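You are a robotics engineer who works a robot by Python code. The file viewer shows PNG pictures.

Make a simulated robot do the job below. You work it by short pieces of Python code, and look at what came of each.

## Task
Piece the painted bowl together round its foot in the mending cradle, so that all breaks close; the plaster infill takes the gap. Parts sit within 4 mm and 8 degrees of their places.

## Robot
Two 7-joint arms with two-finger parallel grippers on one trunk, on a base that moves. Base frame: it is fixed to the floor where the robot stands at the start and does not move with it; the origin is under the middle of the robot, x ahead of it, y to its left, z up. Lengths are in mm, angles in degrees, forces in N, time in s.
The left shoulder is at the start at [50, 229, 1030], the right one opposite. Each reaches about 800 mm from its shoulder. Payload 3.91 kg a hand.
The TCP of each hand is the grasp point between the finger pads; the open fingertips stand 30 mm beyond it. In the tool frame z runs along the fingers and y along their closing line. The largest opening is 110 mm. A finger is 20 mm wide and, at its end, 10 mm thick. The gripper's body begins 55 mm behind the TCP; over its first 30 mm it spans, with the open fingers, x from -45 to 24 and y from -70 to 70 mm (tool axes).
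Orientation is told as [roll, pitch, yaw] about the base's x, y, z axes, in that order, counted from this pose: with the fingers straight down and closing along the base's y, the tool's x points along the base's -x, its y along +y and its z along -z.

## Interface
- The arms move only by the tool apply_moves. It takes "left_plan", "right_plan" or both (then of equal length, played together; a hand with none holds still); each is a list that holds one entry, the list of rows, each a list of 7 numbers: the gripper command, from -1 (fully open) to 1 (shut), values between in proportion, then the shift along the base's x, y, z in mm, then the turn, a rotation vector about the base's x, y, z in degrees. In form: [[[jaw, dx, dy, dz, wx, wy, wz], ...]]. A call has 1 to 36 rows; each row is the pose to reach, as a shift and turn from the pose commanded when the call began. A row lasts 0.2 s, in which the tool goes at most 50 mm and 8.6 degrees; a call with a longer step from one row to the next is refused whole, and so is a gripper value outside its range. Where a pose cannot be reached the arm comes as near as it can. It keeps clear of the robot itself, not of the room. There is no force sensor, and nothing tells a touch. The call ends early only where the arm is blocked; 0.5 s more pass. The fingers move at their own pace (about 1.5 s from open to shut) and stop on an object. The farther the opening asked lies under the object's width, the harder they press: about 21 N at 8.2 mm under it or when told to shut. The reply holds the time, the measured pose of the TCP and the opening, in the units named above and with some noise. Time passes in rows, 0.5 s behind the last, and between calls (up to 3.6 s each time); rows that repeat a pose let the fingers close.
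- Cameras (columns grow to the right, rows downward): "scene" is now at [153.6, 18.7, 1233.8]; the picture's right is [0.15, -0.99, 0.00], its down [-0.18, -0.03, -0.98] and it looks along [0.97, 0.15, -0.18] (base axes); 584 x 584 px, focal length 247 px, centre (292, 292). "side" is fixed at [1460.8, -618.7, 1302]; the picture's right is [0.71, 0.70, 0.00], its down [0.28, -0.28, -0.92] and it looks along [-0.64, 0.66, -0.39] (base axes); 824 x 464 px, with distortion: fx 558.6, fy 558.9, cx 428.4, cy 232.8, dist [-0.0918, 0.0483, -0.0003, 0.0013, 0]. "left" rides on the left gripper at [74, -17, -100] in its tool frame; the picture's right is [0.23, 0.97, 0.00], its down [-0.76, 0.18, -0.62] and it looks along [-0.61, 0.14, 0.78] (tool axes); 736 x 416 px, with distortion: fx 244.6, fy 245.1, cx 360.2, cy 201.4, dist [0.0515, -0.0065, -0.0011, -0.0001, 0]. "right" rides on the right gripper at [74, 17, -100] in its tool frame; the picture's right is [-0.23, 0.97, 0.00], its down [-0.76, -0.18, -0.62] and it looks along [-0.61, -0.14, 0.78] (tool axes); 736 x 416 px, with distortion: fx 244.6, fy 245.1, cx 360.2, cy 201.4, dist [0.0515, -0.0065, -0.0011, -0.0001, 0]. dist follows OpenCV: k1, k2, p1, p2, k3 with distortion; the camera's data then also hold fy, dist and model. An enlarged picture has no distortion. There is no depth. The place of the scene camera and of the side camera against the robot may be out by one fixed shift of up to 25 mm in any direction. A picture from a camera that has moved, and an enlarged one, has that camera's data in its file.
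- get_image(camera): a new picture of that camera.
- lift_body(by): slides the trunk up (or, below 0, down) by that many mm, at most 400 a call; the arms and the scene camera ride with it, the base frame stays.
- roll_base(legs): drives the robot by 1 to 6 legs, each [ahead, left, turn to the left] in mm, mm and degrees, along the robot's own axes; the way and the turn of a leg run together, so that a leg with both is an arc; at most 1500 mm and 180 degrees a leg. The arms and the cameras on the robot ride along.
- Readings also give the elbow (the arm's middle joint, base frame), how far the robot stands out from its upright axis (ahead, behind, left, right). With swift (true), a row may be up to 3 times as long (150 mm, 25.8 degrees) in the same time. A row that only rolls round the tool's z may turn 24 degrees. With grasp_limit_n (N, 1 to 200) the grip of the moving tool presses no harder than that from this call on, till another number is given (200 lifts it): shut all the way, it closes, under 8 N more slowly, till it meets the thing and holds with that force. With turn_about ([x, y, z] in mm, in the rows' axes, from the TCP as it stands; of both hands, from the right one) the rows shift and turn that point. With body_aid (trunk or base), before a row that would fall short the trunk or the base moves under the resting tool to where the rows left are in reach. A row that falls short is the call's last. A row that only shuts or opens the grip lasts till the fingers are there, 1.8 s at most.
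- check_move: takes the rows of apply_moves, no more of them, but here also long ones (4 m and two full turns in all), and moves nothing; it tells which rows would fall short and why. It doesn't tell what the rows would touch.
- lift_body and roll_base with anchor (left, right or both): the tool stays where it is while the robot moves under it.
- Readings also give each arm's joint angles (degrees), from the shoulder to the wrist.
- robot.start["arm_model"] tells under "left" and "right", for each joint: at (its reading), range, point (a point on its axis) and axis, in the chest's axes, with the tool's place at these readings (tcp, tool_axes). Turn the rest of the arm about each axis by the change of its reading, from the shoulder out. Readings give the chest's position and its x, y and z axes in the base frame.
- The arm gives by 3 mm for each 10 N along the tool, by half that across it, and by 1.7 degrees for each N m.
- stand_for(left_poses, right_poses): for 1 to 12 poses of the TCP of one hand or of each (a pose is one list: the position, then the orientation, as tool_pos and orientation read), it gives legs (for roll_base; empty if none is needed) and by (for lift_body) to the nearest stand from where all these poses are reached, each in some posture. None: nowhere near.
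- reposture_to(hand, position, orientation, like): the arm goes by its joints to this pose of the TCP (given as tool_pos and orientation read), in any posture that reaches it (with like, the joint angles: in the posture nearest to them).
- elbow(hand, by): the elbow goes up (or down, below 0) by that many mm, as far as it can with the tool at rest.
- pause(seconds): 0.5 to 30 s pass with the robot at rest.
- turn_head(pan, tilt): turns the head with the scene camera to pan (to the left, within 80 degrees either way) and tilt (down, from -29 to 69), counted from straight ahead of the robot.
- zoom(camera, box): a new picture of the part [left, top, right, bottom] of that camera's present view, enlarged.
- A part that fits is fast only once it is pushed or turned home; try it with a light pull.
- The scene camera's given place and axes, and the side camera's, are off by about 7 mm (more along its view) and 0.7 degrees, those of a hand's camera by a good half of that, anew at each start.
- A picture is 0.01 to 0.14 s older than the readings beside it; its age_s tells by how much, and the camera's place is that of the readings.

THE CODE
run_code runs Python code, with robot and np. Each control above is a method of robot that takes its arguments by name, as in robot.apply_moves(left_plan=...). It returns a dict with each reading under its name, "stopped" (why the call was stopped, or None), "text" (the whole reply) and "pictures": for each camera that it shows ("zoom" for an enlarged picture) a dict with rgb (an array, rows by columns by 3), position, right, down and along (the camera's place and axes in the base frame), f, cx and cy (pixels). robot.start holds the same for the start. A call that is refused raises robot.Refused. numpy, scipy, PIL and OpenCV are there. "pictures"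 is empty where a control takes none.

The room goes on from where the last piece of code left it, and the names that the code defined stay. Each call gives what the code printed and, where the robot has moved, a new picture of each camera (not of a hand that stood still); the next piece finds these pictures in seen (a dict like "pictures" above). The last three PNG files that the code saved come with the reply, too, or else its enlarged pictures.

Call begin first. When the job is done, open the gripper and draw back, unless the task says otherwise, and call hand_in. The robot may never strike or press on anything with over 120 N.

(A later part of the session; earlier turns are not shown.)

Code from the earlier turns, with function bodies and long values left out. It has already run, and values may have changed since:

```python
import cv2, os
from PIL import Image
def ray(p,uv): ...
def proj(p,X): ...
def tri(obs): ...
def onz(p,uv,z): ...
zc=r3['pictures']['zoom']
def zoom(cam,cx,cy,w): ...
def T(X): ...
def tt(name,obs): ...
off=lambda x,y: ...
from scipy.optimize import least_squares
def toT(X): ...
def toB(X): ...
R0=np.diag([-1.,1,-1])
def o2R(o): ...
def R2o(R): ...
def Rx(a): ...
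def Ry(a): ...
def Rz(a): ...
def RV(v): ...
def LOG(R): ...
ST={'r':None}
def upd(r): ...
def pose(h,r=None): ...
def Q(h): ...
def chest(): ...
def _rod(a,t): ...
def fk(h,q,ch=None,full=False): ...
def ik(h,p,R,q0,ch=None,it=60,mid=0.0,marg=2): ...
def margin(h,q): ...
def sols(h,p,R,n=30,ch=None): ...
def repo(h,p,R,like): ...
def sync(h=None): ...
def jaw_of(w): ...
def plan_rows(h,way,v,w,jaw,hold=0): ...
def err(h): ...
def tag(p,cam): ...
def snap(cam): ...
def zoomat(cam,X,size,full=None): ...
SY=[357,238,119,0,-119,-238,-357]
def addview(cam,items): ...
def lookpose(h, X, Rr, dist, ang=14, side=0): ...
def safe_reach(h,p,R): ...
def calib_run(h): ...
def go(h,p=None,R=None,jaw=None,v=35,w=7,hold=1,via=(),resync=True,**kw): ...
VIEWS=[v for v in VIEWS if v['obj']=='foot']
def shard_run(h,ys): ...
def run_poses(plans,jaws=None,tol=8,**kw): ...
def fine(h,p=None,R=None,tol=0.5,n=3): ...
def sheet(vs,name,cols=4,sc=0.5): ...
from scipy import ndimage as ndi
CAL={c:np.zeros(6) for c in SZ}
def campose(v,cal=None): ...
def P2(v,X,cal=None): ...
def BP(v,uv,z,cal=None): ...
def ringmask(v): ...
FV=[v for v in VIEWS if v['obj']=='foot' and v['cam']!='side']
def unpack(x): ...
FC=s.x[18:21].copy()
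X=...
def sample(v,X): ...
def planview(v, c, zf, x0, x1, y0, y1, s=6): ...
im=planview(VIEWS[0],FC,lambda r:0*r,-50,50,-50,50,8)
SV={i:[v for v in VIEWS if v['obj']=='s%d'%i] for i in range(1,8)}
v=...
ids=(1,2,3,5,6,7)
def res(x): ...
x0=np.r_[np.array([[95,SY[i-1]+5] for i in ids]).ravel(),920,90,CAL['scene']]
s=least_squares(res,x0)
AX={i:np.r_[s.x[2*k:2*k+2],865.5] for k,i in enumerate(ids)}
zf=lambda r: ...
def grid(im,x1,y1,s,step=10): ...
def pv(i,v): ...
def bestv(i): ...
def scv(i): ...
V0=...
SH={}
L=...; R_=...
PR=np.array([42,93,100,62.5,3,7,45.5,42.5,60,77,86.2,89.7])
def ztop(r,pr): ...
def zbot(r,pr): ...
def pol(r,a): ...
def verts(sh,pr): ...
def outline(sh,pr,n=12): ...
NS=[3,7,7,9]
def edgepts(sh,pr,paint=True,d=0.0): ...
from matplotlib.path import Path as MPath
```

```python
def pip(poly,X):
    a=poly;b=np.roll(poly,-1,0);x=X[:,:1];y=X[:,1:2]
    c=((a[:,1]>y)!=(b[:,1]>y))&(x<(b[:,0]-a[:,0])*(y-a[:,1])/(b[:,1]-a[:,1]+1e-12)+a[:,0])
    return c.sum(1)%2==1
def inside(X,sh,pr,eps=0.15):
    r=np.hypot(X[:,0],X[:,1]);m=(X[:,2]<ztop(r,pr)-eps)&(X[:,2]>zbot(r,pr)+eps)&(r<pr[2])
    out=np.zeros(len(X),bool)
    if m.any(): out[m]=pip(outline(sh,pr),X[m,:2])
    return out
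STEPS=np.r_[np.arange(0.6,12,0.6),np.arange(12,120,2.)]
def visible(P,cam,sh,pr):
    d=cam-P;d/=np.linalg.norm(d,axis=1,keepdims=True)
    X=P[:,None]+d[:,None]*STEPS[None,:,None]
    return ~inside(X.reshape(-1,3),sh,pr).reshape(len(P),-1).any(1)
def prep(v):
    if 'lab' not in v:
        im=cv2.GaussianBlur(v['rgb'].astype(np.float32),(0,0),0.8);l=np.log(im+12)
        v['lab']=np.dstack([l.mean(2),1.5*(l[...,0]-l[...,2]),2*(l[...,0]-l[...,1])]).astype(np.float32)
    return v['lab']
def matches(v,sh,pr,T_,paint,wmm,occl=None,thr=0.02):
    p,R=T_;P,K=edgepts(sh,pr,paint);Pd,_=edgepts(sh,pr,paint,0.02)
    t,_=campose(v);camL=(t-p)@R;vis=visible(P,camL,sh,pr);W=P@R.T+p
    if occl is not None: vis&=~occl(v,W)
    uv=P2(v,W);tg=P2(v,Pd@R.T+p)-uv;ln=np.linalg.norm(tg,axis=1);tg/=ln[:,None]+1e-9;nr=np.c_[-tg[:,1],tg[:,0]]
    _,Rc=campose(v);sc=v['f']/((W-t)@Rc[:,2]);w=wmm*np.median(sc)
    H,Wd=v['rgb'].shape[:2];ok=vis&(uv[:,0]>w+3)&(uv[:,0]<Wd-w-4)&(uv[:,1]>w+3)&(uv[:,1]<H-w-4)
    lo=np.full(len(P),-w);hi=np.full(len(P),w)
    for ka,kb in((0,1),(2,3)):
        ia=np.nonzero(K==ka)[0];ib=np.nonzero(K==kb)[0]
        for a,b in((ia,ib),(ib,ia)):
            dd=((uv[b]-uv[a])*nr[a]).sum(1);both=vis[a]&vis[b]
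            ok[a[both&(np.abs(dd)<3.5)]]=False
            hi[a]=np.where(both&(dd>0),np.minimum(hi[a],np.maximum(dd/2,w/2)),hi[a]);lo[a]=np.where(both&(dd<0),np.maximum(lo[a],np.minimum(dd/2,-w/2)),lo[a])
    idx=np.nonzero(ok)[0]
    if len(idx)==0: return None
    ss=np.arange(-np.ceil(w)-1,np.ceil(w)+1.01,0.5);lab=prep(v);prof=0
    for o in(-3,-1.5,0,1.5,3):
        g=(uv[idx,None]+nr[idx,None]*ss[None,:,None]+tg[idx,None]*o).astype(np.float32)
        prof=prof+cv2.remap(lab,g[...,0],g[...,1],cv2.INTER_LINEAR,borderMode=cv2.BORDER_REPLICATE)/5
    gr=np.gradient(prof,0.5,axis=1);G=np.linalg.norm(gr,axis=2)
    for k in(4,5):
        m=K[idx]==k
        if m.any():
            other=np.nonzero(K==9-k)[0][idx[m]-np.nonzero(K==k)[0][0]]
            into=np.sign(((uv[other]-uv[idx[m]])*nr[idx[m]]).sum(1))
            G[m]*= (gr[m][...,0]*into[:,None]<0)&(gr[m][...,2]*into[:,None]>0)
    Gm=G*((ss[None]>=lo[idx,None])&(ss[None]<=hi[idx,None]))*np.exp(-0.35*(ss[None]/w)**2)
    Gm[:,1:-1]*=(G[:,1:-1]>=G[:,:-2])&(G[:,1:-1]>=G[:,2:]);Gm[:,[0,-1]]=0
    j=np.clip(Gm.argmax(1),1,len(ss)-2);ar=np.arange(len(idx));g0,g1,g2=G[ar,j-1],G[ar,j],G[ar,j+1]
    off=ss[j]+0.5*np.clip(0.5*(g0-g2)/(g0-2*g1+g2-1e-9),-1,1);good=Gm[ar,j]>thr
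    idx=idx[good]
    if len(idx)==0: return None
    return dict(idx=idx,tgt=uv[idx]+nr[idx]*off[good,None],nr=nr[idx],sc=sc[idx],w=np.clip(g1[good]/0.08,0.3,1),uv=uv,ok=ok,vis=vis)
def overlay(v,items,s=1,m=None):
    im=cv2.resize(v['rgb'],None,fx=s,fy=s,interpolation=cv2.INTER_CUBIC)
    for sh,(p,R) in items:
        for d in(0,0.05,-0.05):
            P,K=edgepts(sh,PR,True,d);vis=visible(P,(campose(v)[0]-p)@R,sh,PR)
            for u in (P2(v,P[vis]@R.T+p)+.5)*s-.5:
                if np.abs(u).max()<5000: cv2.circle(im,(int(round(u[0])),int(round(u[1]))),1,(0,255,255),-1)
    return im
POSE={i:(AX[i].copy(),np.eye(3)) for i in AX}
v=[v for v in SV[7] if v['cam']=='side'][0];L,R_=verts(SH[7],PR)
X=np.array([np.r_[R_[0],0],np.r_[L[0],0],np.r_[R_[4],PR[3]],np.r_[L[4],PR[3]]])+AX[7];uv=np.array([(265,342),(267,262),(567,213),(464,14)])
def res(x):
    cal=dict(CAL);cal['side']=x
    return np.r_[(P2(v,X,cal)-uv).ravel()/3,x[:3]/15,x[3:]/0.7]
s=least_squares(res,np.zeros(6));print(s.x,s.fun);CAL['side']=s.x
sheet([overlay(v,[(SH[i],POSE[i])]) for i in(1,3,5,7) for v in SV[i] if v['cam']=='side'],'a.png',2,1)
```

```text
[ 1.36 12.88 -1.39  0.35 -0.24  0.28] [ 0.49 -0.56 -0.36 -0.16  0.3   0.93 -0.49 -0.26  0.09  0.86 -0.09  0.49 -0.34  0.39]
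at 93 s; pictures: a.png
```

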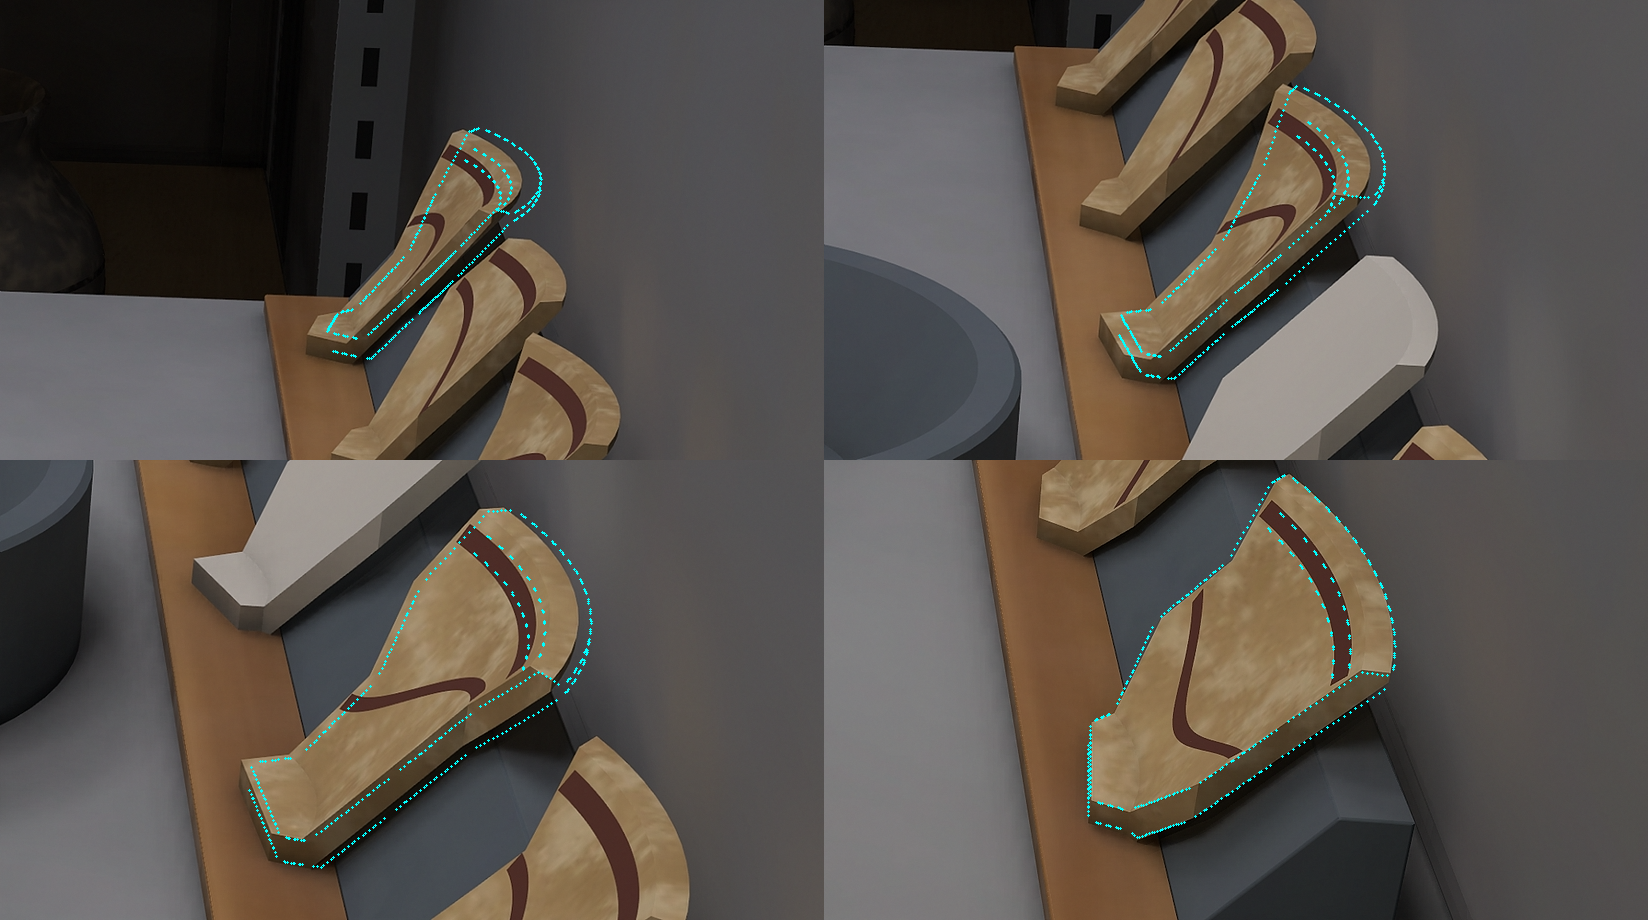

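```python
import time
sv=lambda i:[v for v in SV[i] if v['cam']=='side'][0]
cor=[(7,'R0',(265,342)),(7,'L0',(267,262)),(7,'R4',(567,213)),(7,'L4',(464,14)),(5,'R0',(271,373)),(5,'L0',(241,299)),(5,'R4',(551,220)),(3,'L0',(276,313)),(3,'R4',(537,197)),(1,'L4',(462,130)),(1,'R0',(307,336))]
def cpt(i,n):
    L,R_=verts(SH[i],PR);xy=(L if n[0]=='L' else R_)[int(n[1])];return np.r_[xy,ztop(np.hypot(*xy),PR)]+AX[i]
def res(x):
    cal=dict(CAL);cal['side']=x
    return np.concatenate([(P2(sv(i),cpt(i,n),cal)[0]-uv)/3 for i,n,uv in cor]+[x[:3]/15,x[3:]/0.7])
s=least_squares(res,np.zeros(6));print(s.x,s.fun);CAL['side']=s.x
def curvematch(v,P,Pd,wmm,thr=0.02):
    t,Rc=campose(v);uv=P2(v,P);tg=P2(v,Pd)-uv;tg/=np.linalg.norm(tg,axis=1,keepdims=True)+1e-9;nr=np.c_[-tg[:,1],tg[:,0]]
    sc=v['f']/((P-t)@Rc[:,2]);w=wmm*np.median(sc);H,Wd=v['rgb'].shape[:2]
    idx=np.nonzero((uv[:,0]>w+3)&(uv[:,0]<Wd-w-4)&(uv[:,1]>w+3)&(uv[:,1]<H-w-4))[0]
    if len(idx)==0: return None
    ss=np.arange(-np.ceil(w)-1,np.ceil(w)+1.01,0.5);lab=prep(v);prof=0
    for o in(-3,-1.5,0,1.5,3):
        g=(uv[idx,None]+nr[idx,None]*ss[None,:,None]+tg[idx,None]*o).astype(np.float32)
        prof=prof+cv2.remap(lab,g[...,0],g[...,1],cv2.INTER_LINEAR,borderMode=cv2.BORDER_REPLICATE)/5
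    G=np.linalg.norm(np.gradient(prof,0.5,axis=1),axis=2);Gm=G*np.exp(-0.5*(ss[None]/w)**2)
    Gm[:,1:-1]*=(G[:,1:-1]>=G[:,:-2])&(G[:,1:-1]>=G[:,2:]);Gm[:,[0,-1]]=0
    j=np.clip(Gm.argmax(1),1,len(ss)-2);ar=np.arange(len(idx));g0,g1,g2=G[ar,j-1],G[ar,j],G[ar,j+1]
    off=ss[j]+0.5*np.clip(0.5*(g0-g2)/(g0-2*g1+g2-1e-9),-1,1);good=Gm[ar,j]>thr;idx=idx[good]
    if len(idx)==0: return None
    return dict(idx=idx,tgt=uv[idx]+nr[idx]*off[good,None],nr=nr[idx],sc=sc[idx],w=np.ones(len(idx)))
FT=np.r_[FC,np.array([(35.2,6.7),(7.1,29.5),(-17.3,32.9),(-27.4,4),(-27.5,-18.9),(-.5,-35.1),(23.8,-15.3)]).ravel(),15.7,11.8]
def footpts(ft,d=0):
    Vv=ft[3:17].reshape(7,2);u=np.linspace(.12,.88,6)+d
    xy=[Vv[k]+(Vv[(k+1)%7]-Vv[k])*u[:,None] for k in range(7)];a=np.arange(0,360,15)+d*30
    xy=np.vstack(xy+[pol(ft[17]+0*a,a),pol(ft[18]+0*a,a)]);return np.c_[xy,0*xy[:,0]]+ft[:3]
from scipy.sparse import lil_matrix
BV=[v for v in VIEWS if not(v['cam']=='side' and v['obj']=='foot')]
for v in BV: v['d']=np.zeros(6)
def campose(v,cal=None,d=None):
    c=(cal or CAL)[v['cam']]+(v.get('d',0) if d is None else d)
    return v['t']+v['R']@c[:3], v['R']@RV(c[3:])
def Pc(v,X,c):
    t=v['t']+v['R']@c[:3];R=v['R']@RV(c[3:]);q=(X-t)@R
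    return q[:,:2]/q[:,2:]*v['f']+[v['cx']-.5,v['cy']-.5]
CN=['left','right','scene','side'];PO={i:np.r_[AX[i],0,0] for i in AX}
def Tof(po): return po[:3],RV([po[3],po[4],0])
PR0=PR.copy()
def bundle(wmm,shape=True,nf=6):
    global PR,FT
    Ms=[]
    for v in BV:
        if v['obj']=='foot': m=curvematch(v,footpts(FT),footpts(FT,.02),min(wmm,1.6))
        else:
            i=int(v['obj'][1]);m=matches(v,SH[i],PR,Tof(PO[i]),i!=4,wmm)
        Ms.append(m)
    x0=np.concatenate([PR,FT]+[np.r_[SH[i],PO[i]] for i in range(1,8)]+[CAL[c] for c in CN]+[v['d'] for v in BV])
    oS=31;oC=oS+7*17;oD=oC+24
    pri=np.concatenate([np.full(12,5.),np.full(19,10.)]+[np.r_[np.full(12,5. if shape else .05),10,10,10,.5,.5]]*7+[[4,4,4,.4,.4,.4]]*2+[[12,12,12,.7,.7,.7]]*2+[[.35,.35,.35,.08,.08,.08] if v['cam'] in('left','right') else [.3,.3,.3,.02,.02,.02] if v['cam']=='scene' else [.05]*3+[.005]*3 for v in BV])
    mu=x0.copy();mu[oC:]=0
    for k in range(7): mu[oS+17*k+15:oS+17*k+17]=0
    def res(x):
        out=[];W={}
        for i in range(1,8):
            b=x[oS+17*(i-1):oS+17*i];p,R=Tof(b[12:]);W['s%d'%i]=edgepts(b[:12],x[:12],i!=4)[0]@R.T+p
        W['foot']=footpts(x[12:31])
        for k,(v,m) in enumerate(zip(BV,Ms)):
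            if m is None: continue
            ci=CN.index(v['cam']);c=x[oC+6*ci:oC+6*ci+6]+x[oD+6*k:oD+6*k+6]
            e=((Pc(v,W[v['obj']][m['idx']],c)-m['tgt'])*m['nr']).sum(1)/m['sc']/0.3
            out.append(m['w']*np.sign(e)*np.sqrt(np.log1p(e*e))*0.7)
        zz=np.array([x[oS+17*k+14] for k in range(7)])
        return np.concatenate(out+[(x-mu)/pri,(zz-zz.mean())/0.2])
    n=len(res(x0));Sp=lil_matrix((n,len(x0)),dtype=int);a=0
    for k,(v,m) in enumerate(zip(BV,Ms)):
        if m is None: continue
        b=a+len(m['idx']);ci=CN.index(v['cam'])
        if v['obj']=='foot': Sp[a:b,12:31]=1
        else: i=int(v['obj'][1]);Sp[a:b,:12]=1;Sp[a:b,oS+17*(i-1):oS+17*i]=1
        Sp[a:b,oC+6*ci:oC+6*ci+6]=1;Sp[a:b,oD+6*k:oD+6*k+6]=1;a=b
    for j in range(len(x0)): Sp[a+j,j]=1
    for k in range(7): Sp[n-7:,oS+17*k+14]=1
    from scipy.optimize._numdiff import approx_derivative,group_columns
    Sp=Sp.tocsc();gp=group_columns(Sp);x=x0.copy()
    for it in range(nf):
        f=res(x);J=approx_derivative(res,x,method='2-point',abs_step=1e-4,f0=f,sparsity=(Sp,gp));A=(J.T@J).toarray()
        dx=-np.linalg.solve(A,J.T@f)
        for st in(1,.5,.25,.1):
            if (res(x+st*dx)**2).sum()<(f**2).sum(): x=x+st*dx;break
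    PR=x[:12];FT=x[12:31]
    for i in range(1,8): b=x[oS+17*(i-1):oS+17*i];SH[i]=b[:12];PO[i]=b[12:]
    for ci,c in enumerate(CN): CAL[c]=x[oC+6*ci:oC+6*ci+6]
    for k,v in enumerate(BV): v['d']=x[oD+6*k:oD+6*k+6]
    print(wmm,'cost',(f**2).sum().round(),n,PR);return np.sqrt(np.diag(np.linalg.inv(A)))
t0=time.time()
for w in(3.5,3,2): sd=bundle(w,shape=w<3.2,nf=4);print(time.time()-t0)
print(CAL,FT);print(np.array([PO[i] for i in range(1,8)]))
sheet([overlay(sv(i),[(SH[i],Tof(PO[i]))]) for i in(1,4,5,7)],'a.png',2,1)
sheet([overlay(bestv(i),[(SH[i],Tof(PO[i]))]) for i in range(1,8)],'b.png',2,1)
```

```text
[-2.72 16.42  3.47  0.55  0.29  0.29] [ 0.26 -0.6  -0.93 -0.31  0.99 -0.   -1.01 -1.15 -0.21  0.83 -0.76  0.93  1.15  0.96  1.12 -0.01 -0.93 -0.11 -0.21 -0.26  0.31 -0.91 -0.18  1.09  0.23  0.78
  0.41  0.42]
3.5 cost 1646.0 6007 [42.77 91.87 98.83 63.65  2.87  7.77 45.58 43.09 60.62 76.73 85.74 89.15]
6.074268817901611
3 cost 614.0 6052 [43.93 93.05 99.95 63.8   2.9   7.77 46.85 44.08 61.97 77.97 86.9  90.29]
10.064281940460205
2 cost 400.0 6047 [ 44.27  93.35 100.25  63.86   2.9    7.77  47.2   44.41  62.31  78.3   87.21  90.6 ]
14.025104761123657
{'scene': array([-2.55, 11.37,  4.39,  0.  , -0.09,  0.45]), 'side': array([-9.38, 16.99,  5.86,  0.43,  0.66, -0.46]), 'left': array([ 3.83, -2.72,  0.79,  0.04,  0.18, -0.03]), 'right': array([-1.21,  1.14, -0.53, -0.42, -0.63,  0.4 ])} [  0.4    5.14 872.74  35.91   6.72   7.55  29.72 -17.42  33.3  -27.48   3.93 -27.65 -19.01  -0.41 -35.6   24.15 -15.37  15.83  12.07]
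[[ 102.03  357.81  865.07    0.02    0.1 ]
 [ 100.84  239.72  865.13    0.09   -0.06]
 [  99.58  121.96  865.1     0.05   -0.06]
 [  98.39    4.22  865.15   -0.03    0.03]
 [  97.14 -113.83  865.11    0.03    0.03]
 [  95.94 -231.5   865.1    -0.     -0.05]
 [  94.76 -349.19  865.05   -0.      0.01]]
at 93 s; pictures: a.png, b.png
```

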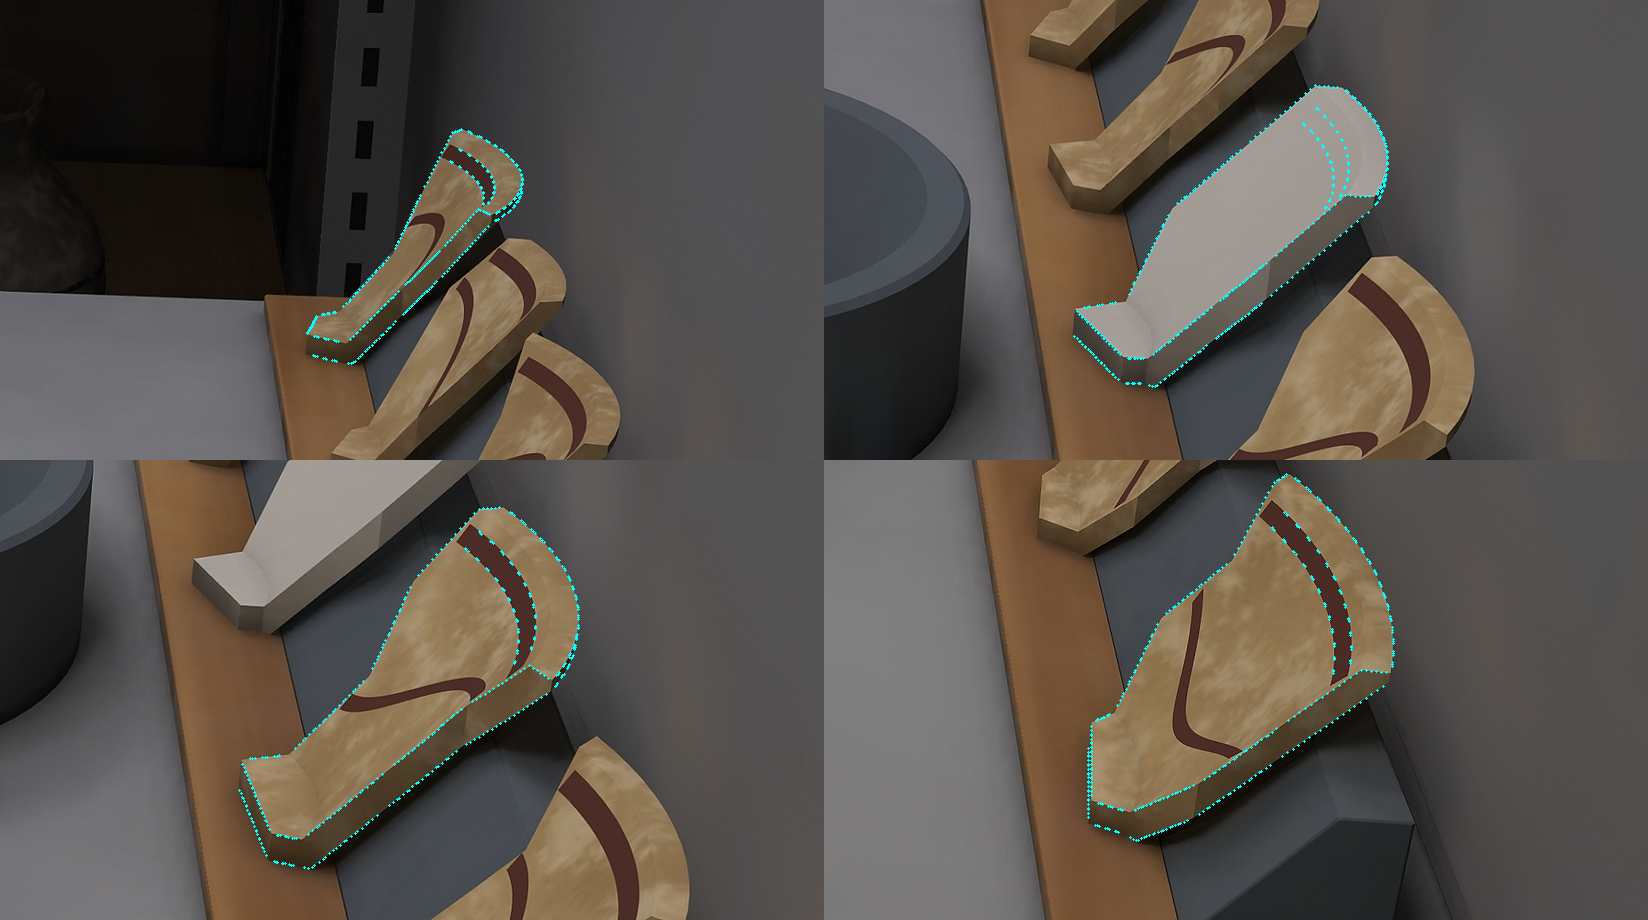

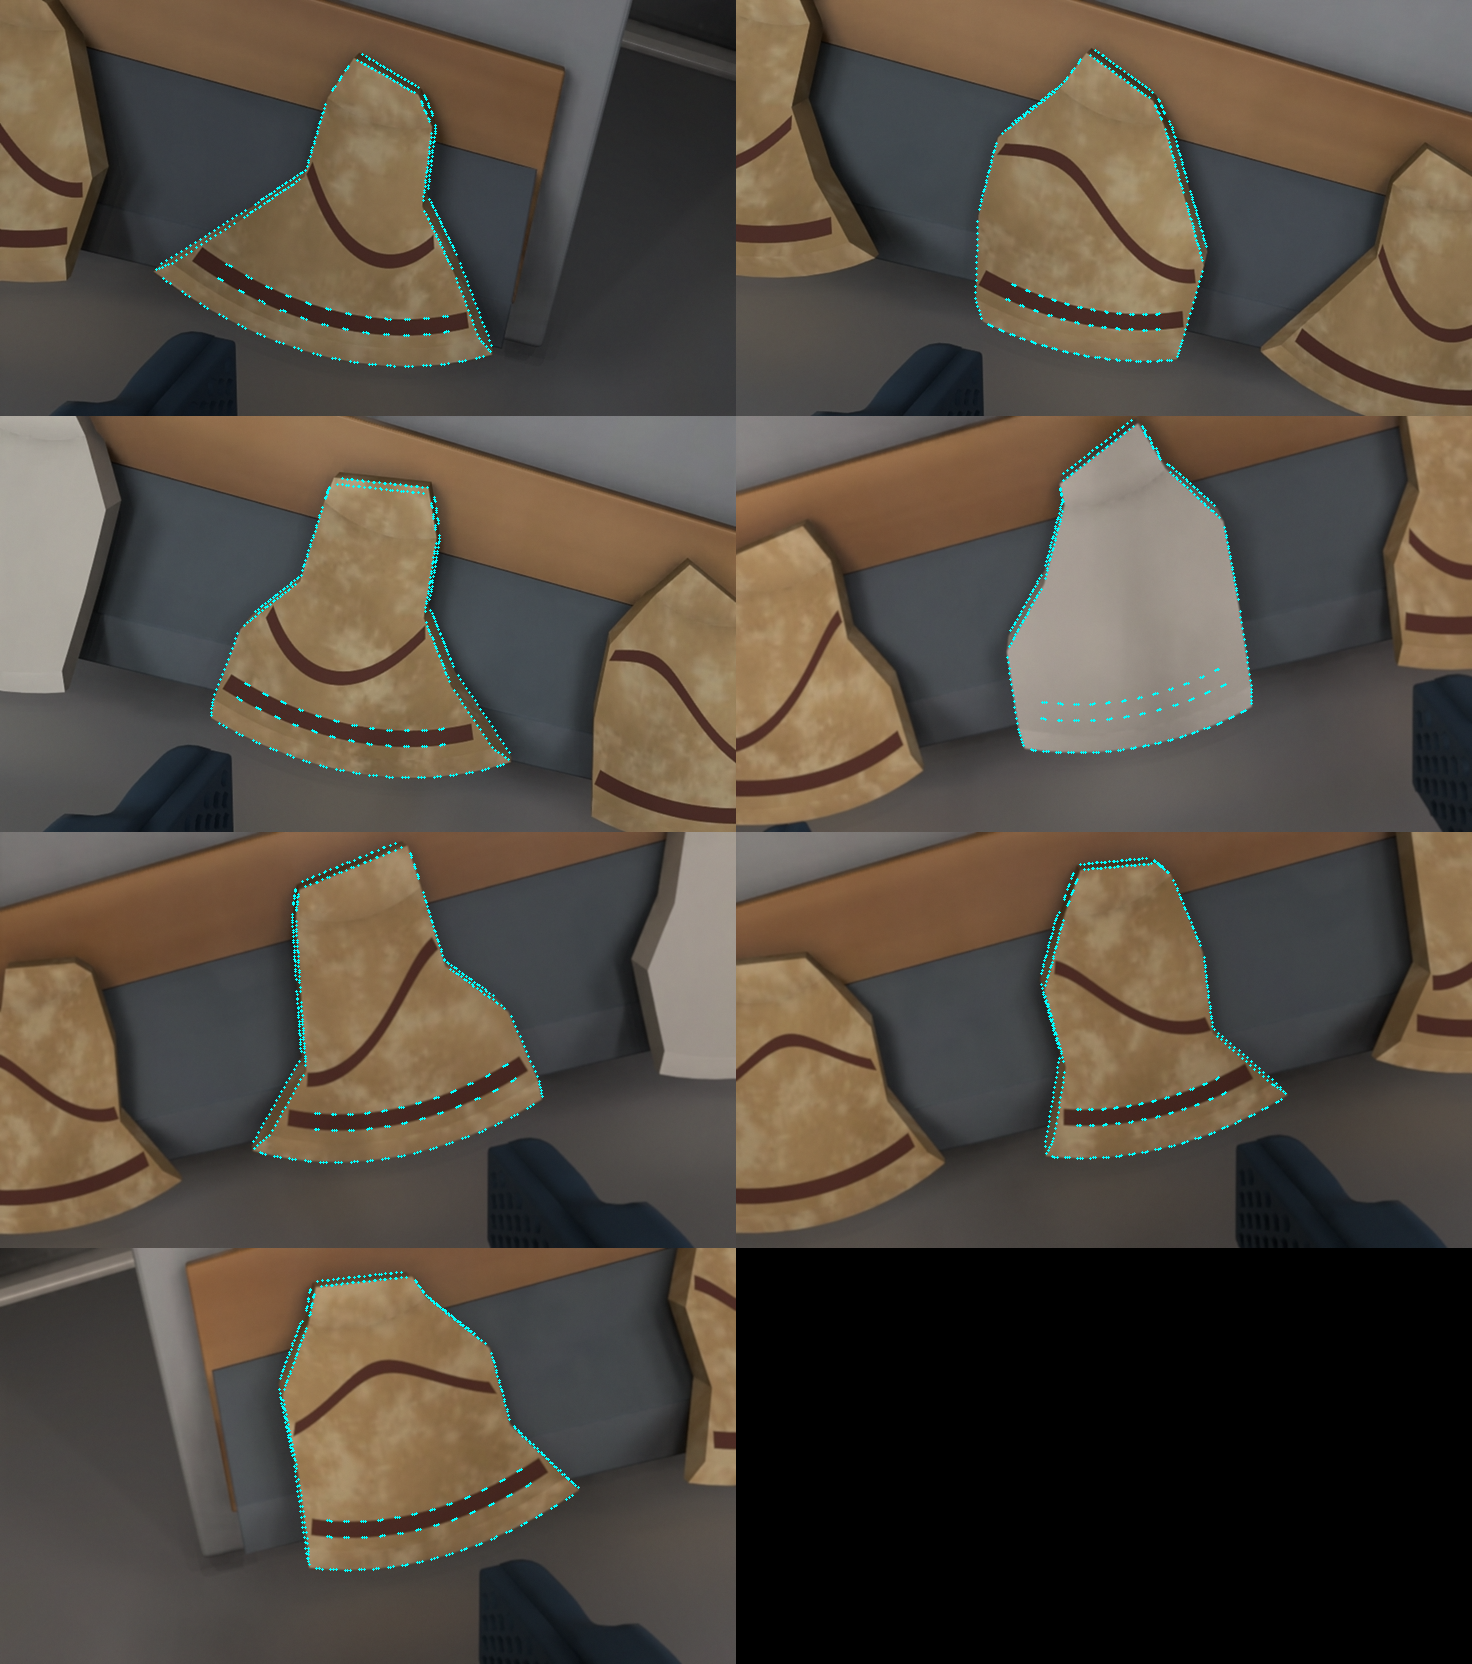

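```python
print(np.array([SH[i] for i in range(1,8)]))
SH[3][0]-=1.8;SH[3][1]-=1.0
for w in(2,1.5,1.2): sd=bundle(w,nf=4)
print(sd[:31]);print(CAL,FT);print(np.array([PO[i] for i in range(1,8)]));print(np.array([SH[i] for i in range(1,8)]))
ORD=[5,6,4,1,7,3,2];AZ={5:47,6:91,4:140,1:193,7:248,3:300,2:352}
def r2d(a): a=np.radians(a);return np.array([[np.cos(a),-np.sin(a)],[np.sin(a),np.cos(a)]])
def gaps(az,dr=0):
    Vv=FT[3:17].reshape(7,2);G=[];Tg=[]
    W={i:[(x+[dr,0])@r2d(az[i]).T for x in verts(SH[i],PR)] for i in ORD}
    for k,i in enumerate(ORD):
        j=ORD[(k+1)%7];A=W[i][0];B=W[j][1];g=[]
        for s_ in range(4):
            d=(A[s_+1]-A[s_])+(B[s_+1]-B[s_]);d/=np.linalg.norm(d);n=np.array([-d[1],d[0]])
            g+=[(B[s_]-A[s_])@n,(B[s_+1]-A[s_+1])@n]
        G.append(g);d=Vv[(k+1)%7]-Vv[k];d/=np.linalg.norm(d);n=np.array([d[1],-d[0]])
        Tg.append([(W[i][1][0]-Vv[k])@n,(W[i][0][0]-Vv[k])@n,(W[i][1][0]-Vv[k])@d,(Vv[(k+1)%7]-W[i][0][0])@d])
    return np.array(G),np.array(Tg)
def res(x):
    G,Tg=gaps(dict(zip(ORD,x[:7])),x[9])
    return np.r_[(G[:,2:]-x[7]).ravel(),.5*(G[:,:2]-x[7]).ravel(),(Tg[:,:2]-x[8]).ravel(),.3*(Tg[:,2]-Tg[:,3]),x[9]*1.0]
s=least_squares(res,np.r_[[AZ[i] for i in ORD],0,0,0]);print(s.x);AZ=dict(zip(ORD,s.x[:7]))
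print(*gaps(AZ,s.x[9]),sep='\n')
```

```text
[[ 33.98  28.1   20.21  23.22  18.37  26.34  31.41 -21.63 -24.76 -19.02 -27.05 -34.09]
 [ 37.02  29.22  16.88  19.99  26.05  29.08  20.11 -24.48 -27.84 -34.05 -27.17 -17.23]
 [ 31.21  38.28  25.15  23.03  17.19  24.11  34.14 -30.2  -28.72 -22.08 -28.12 -24.16]
 [ 28.17  38.16  30.01  27.29  33.35  25.53  18.55 -22.86 -19.7  -24.74 -31.75 -24.83]
 [ 31.09  37.01  29.68  25.81  20.06  27.08  24.1  -33.98 -30.96 -25.22 -22.26 -31.31]
 [ 38.17  31.39  25.19  28.09  23.52  16.63  23.64 -15.45 -19.57 -25.65 -18.82 -21.78]
 [ 36.17  34.16  21.11  23.21  30.35  24.5   28.55 -32.45 -29.57 -34.73 -26.84 -21.84]]
2 cost 363.0 6074 [ 44.36  93.46 100.35  63.85   2.9    7.78  47.28  44.49  62.41  78.39  87.31  90.7 ]
1.5 cost 289.0 6079 [ 44.39  93.49 100.39  63.84   2.91   7.78  47.3   44.51  62.44  78.43  87.34  90.73]
1.2 cost 274.0 6076 [ 44.39  93.5  100.39  63.84   2.91   7.78  47.3   44.51  62.44  78.43  87.35  90.74]
[0.39 0.41 0.42 0.18 0.14 0.07 0.39 0.46 0.39 0.39 0.41 0.41 0.19 0.19 0.58 0.13 0.12 0.25 0.14 0.13 0.13 0.12 0.41 0.12 0.13 0.12 0.12 0.24 0.28 0.04 0.04]
{'scene': array([-2.49, 11.42,  4.36,  0.  , -0.1 ,  0.45]), 'side': array([-9.26, 16.88,  5.76,  0.43,  0.65, -0.43]), 'left': array([ 3.87, -2.7 ,  0.8 ,  0.05,  0.18, -0.04]), 'right': array([-1.2 ,  1.12, -0.55, -0.42, -0.63,  0.4 ])} [  0.4    5.13 872.73  35.92   6.72   7.55  29.72 -17.43  33.29 -27.48   3.93 -27.65 -19.01  -0.41 -35.6   24.15 -15.38  15.83  12.07]
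[[ 101.9   357.8   865.08    0.02    0.09]
 [ 100.69  239.71  865.15    0.1    -0.05]
 [  99.42  121.92  865.16    0.01   -0.04]
 [  98.24    4.22  865.18   -0.03    0.03]
 [  96.99 -113.84  865.14    0.03    0.02]
 [  95.79 -231.52  865.13   -0.01   -0.06]
 [  94.61 -349.21  865.09   -0.      0.01]]
[[ 34.09  28.21  20.13  23.16  18.34  26.3   31.37 -21.53 -24.7  -18.98 -27.01 -34.04]
 [ 37.13  29.34  16.8   19.92  26.01  29.03  20.09 -24.37 -27.76 -33.97 -27.11 -17.21]
 [ 29.32  36.12  25.51  22.96  17.15  24.06  34.08 -30.69 -28.65 -22.03 -28.08 -24.15]
 [ 28.29  38.27  29.85  27.2   33.27  25.48  18.52 -22.8  -19.65 -24.7  -31.7  -24.8 ]
 [ 31.2   37.13  29.54  25.75  20.02  27.03  24.06 -33.9  -30.87 -25.18 -22.23 -31.27]
 [ 38.29  31.52  25.12  28.03  23.48  16.61  23.6  -15.4  -19.5  -25.58 -18.77 -21.75]
 [ 36.29  34.27  21.04  23.16  30.29  24.46  28.51 -32.33 -29.48 -34.65 -26.78 -21.81]]
[ 45.16  91.66 140.74 193.96 247.82 301.09 353.1    0.84   0.6   -0.14]
[[0.79 0.85 0.81 0.84 0.74 0.77 0.82 1.08]
 [0.62 0.92 0.93 0.84 0.73 0.85 0.8  0.98]
 [0.76 0.9  0.85 0.91 0.75 0.79 0.77 0.95]
 [0.65 0.81 0.79 0.81 0.67 0.83 0.87 1.03]
 [0.86 1.   0.92 0.87 0.8  0.81 0.83 0.92]
 [0.96 0.88 0.83 0.83 0.72 0.93 0.78 0.99]
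 [0.72 0.83 0.81 0.81 0.81 0.96 0.78 0.98]]
[[ 0.59  0.58 -0.04  0.28]
 [ 0.75  0.77  0.17  0.08]
 [ 0.51  0.5  -0.28  0.48]
 [ 0.35  0.44  0.18 -0.06]
 [ 0.74  0.61  0.22 -0.07]
 [ 0.67  0.66  0.2   0.21]
 [ 0.62  0.61  0.52  0.04]]
at 93 s; pictures: none, as the robot has not moved
```

```python
FC=FT[:3].copy()
def drawpts(im,v,X,col=(0,255,255),s=1):
    for u in (P2(v,X)+.5)*s-.5:
        if np.abs(u).max()<5000: cv2.circle(im,(int(round(u[0])),int(round(u[1]))),1,col,-1)
    return im
def circ(c,r,z,d=0,step=4): a=np.arange(0,360,step)+d;return np.c_[pol(r+0*a,a)+c[:2],z+0*a]
vs=[v for v in VIEWS if v['obj']=='foot']
vsc=[v for v in vs if v['cam']=='scene'][0];vsd=[v for v in vs if v['cam']=='side'][0]
for z in(865,895,900,905):
    print(z,[np.linalg.norm(BP(v,uv,z)[:,:2]-FC[:2],axis=1).round(1) for v,uv in[(tag(zc,'side'),[(170,160),(607,175),(380,77),(385,257),(137,175),(640,180)])]])
go('right',[40,-230,990],R0,jaw=jaw_of(40),hold=8);print(fine('right'),ST['r']['right_opening'])
def box(lo,hi,n=8):
    lo=np.array(lo,float);hi=np.array(hi,float);P=[]
    for ax in range(3):
        o=[a for a in range(3) if a!=ax]
        for a in(lo[o[0]],hi[o[0]]):
            for b in(lo[o[1]],hi[o[1]]):
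                m=max(2,int((hi[ax]-lo[ax])/n)+1);q=np.zeros((m,3));q[:,ax]=np.linspace(lo[ax],hi[ax],m);q[:,o[0]]=a;q[:,o[1]]=b;P.append(q)
    return np.vstack(P)
p,R=pose('right');w=ST['r']['right_opening']/2
G=np.vstack([box([-10,w,-30],[10,w+10,30],3),box([-10,-w-10,-30],[10,-w,30],3),box([-45,-70,-85],[24,70,-55],4)])@R.T+p
g1=zoomat('side',p+[0,0,15],130);g2=zoomat('scene',p+[0,0,15],150);g3=zoomat('right',p+[0,0,-20],60);g4=zoomat('side',p+[0,0,90],300)
sheet([drawpts(g['rgb'].copy(),g,G) for g in(g1,g2,g3,g4)],'a.png',2,1)
sheet([vsc,vsd],'b.png',2,1)
```

```text
865 [array([118.2, 119.7, 174.8,   4. , 117.6, 126.8])]
895 [array([ 81. ,  81.8, 102.6,  56. ,  90.1,  92.7])]
900 [array([78.6, 79.1, 90.6, 66. , 89.3, 90.4])]
905 [array([77.6, 77.9, 78.6, 76. , 89.9, 89.5])]
(array([-0.5 , -0.72,  0.3 ]), array([-0. , -0.1,  0. ])) 39.7
at 97 s; pictures: scene, right, side, a.png, b.png
```

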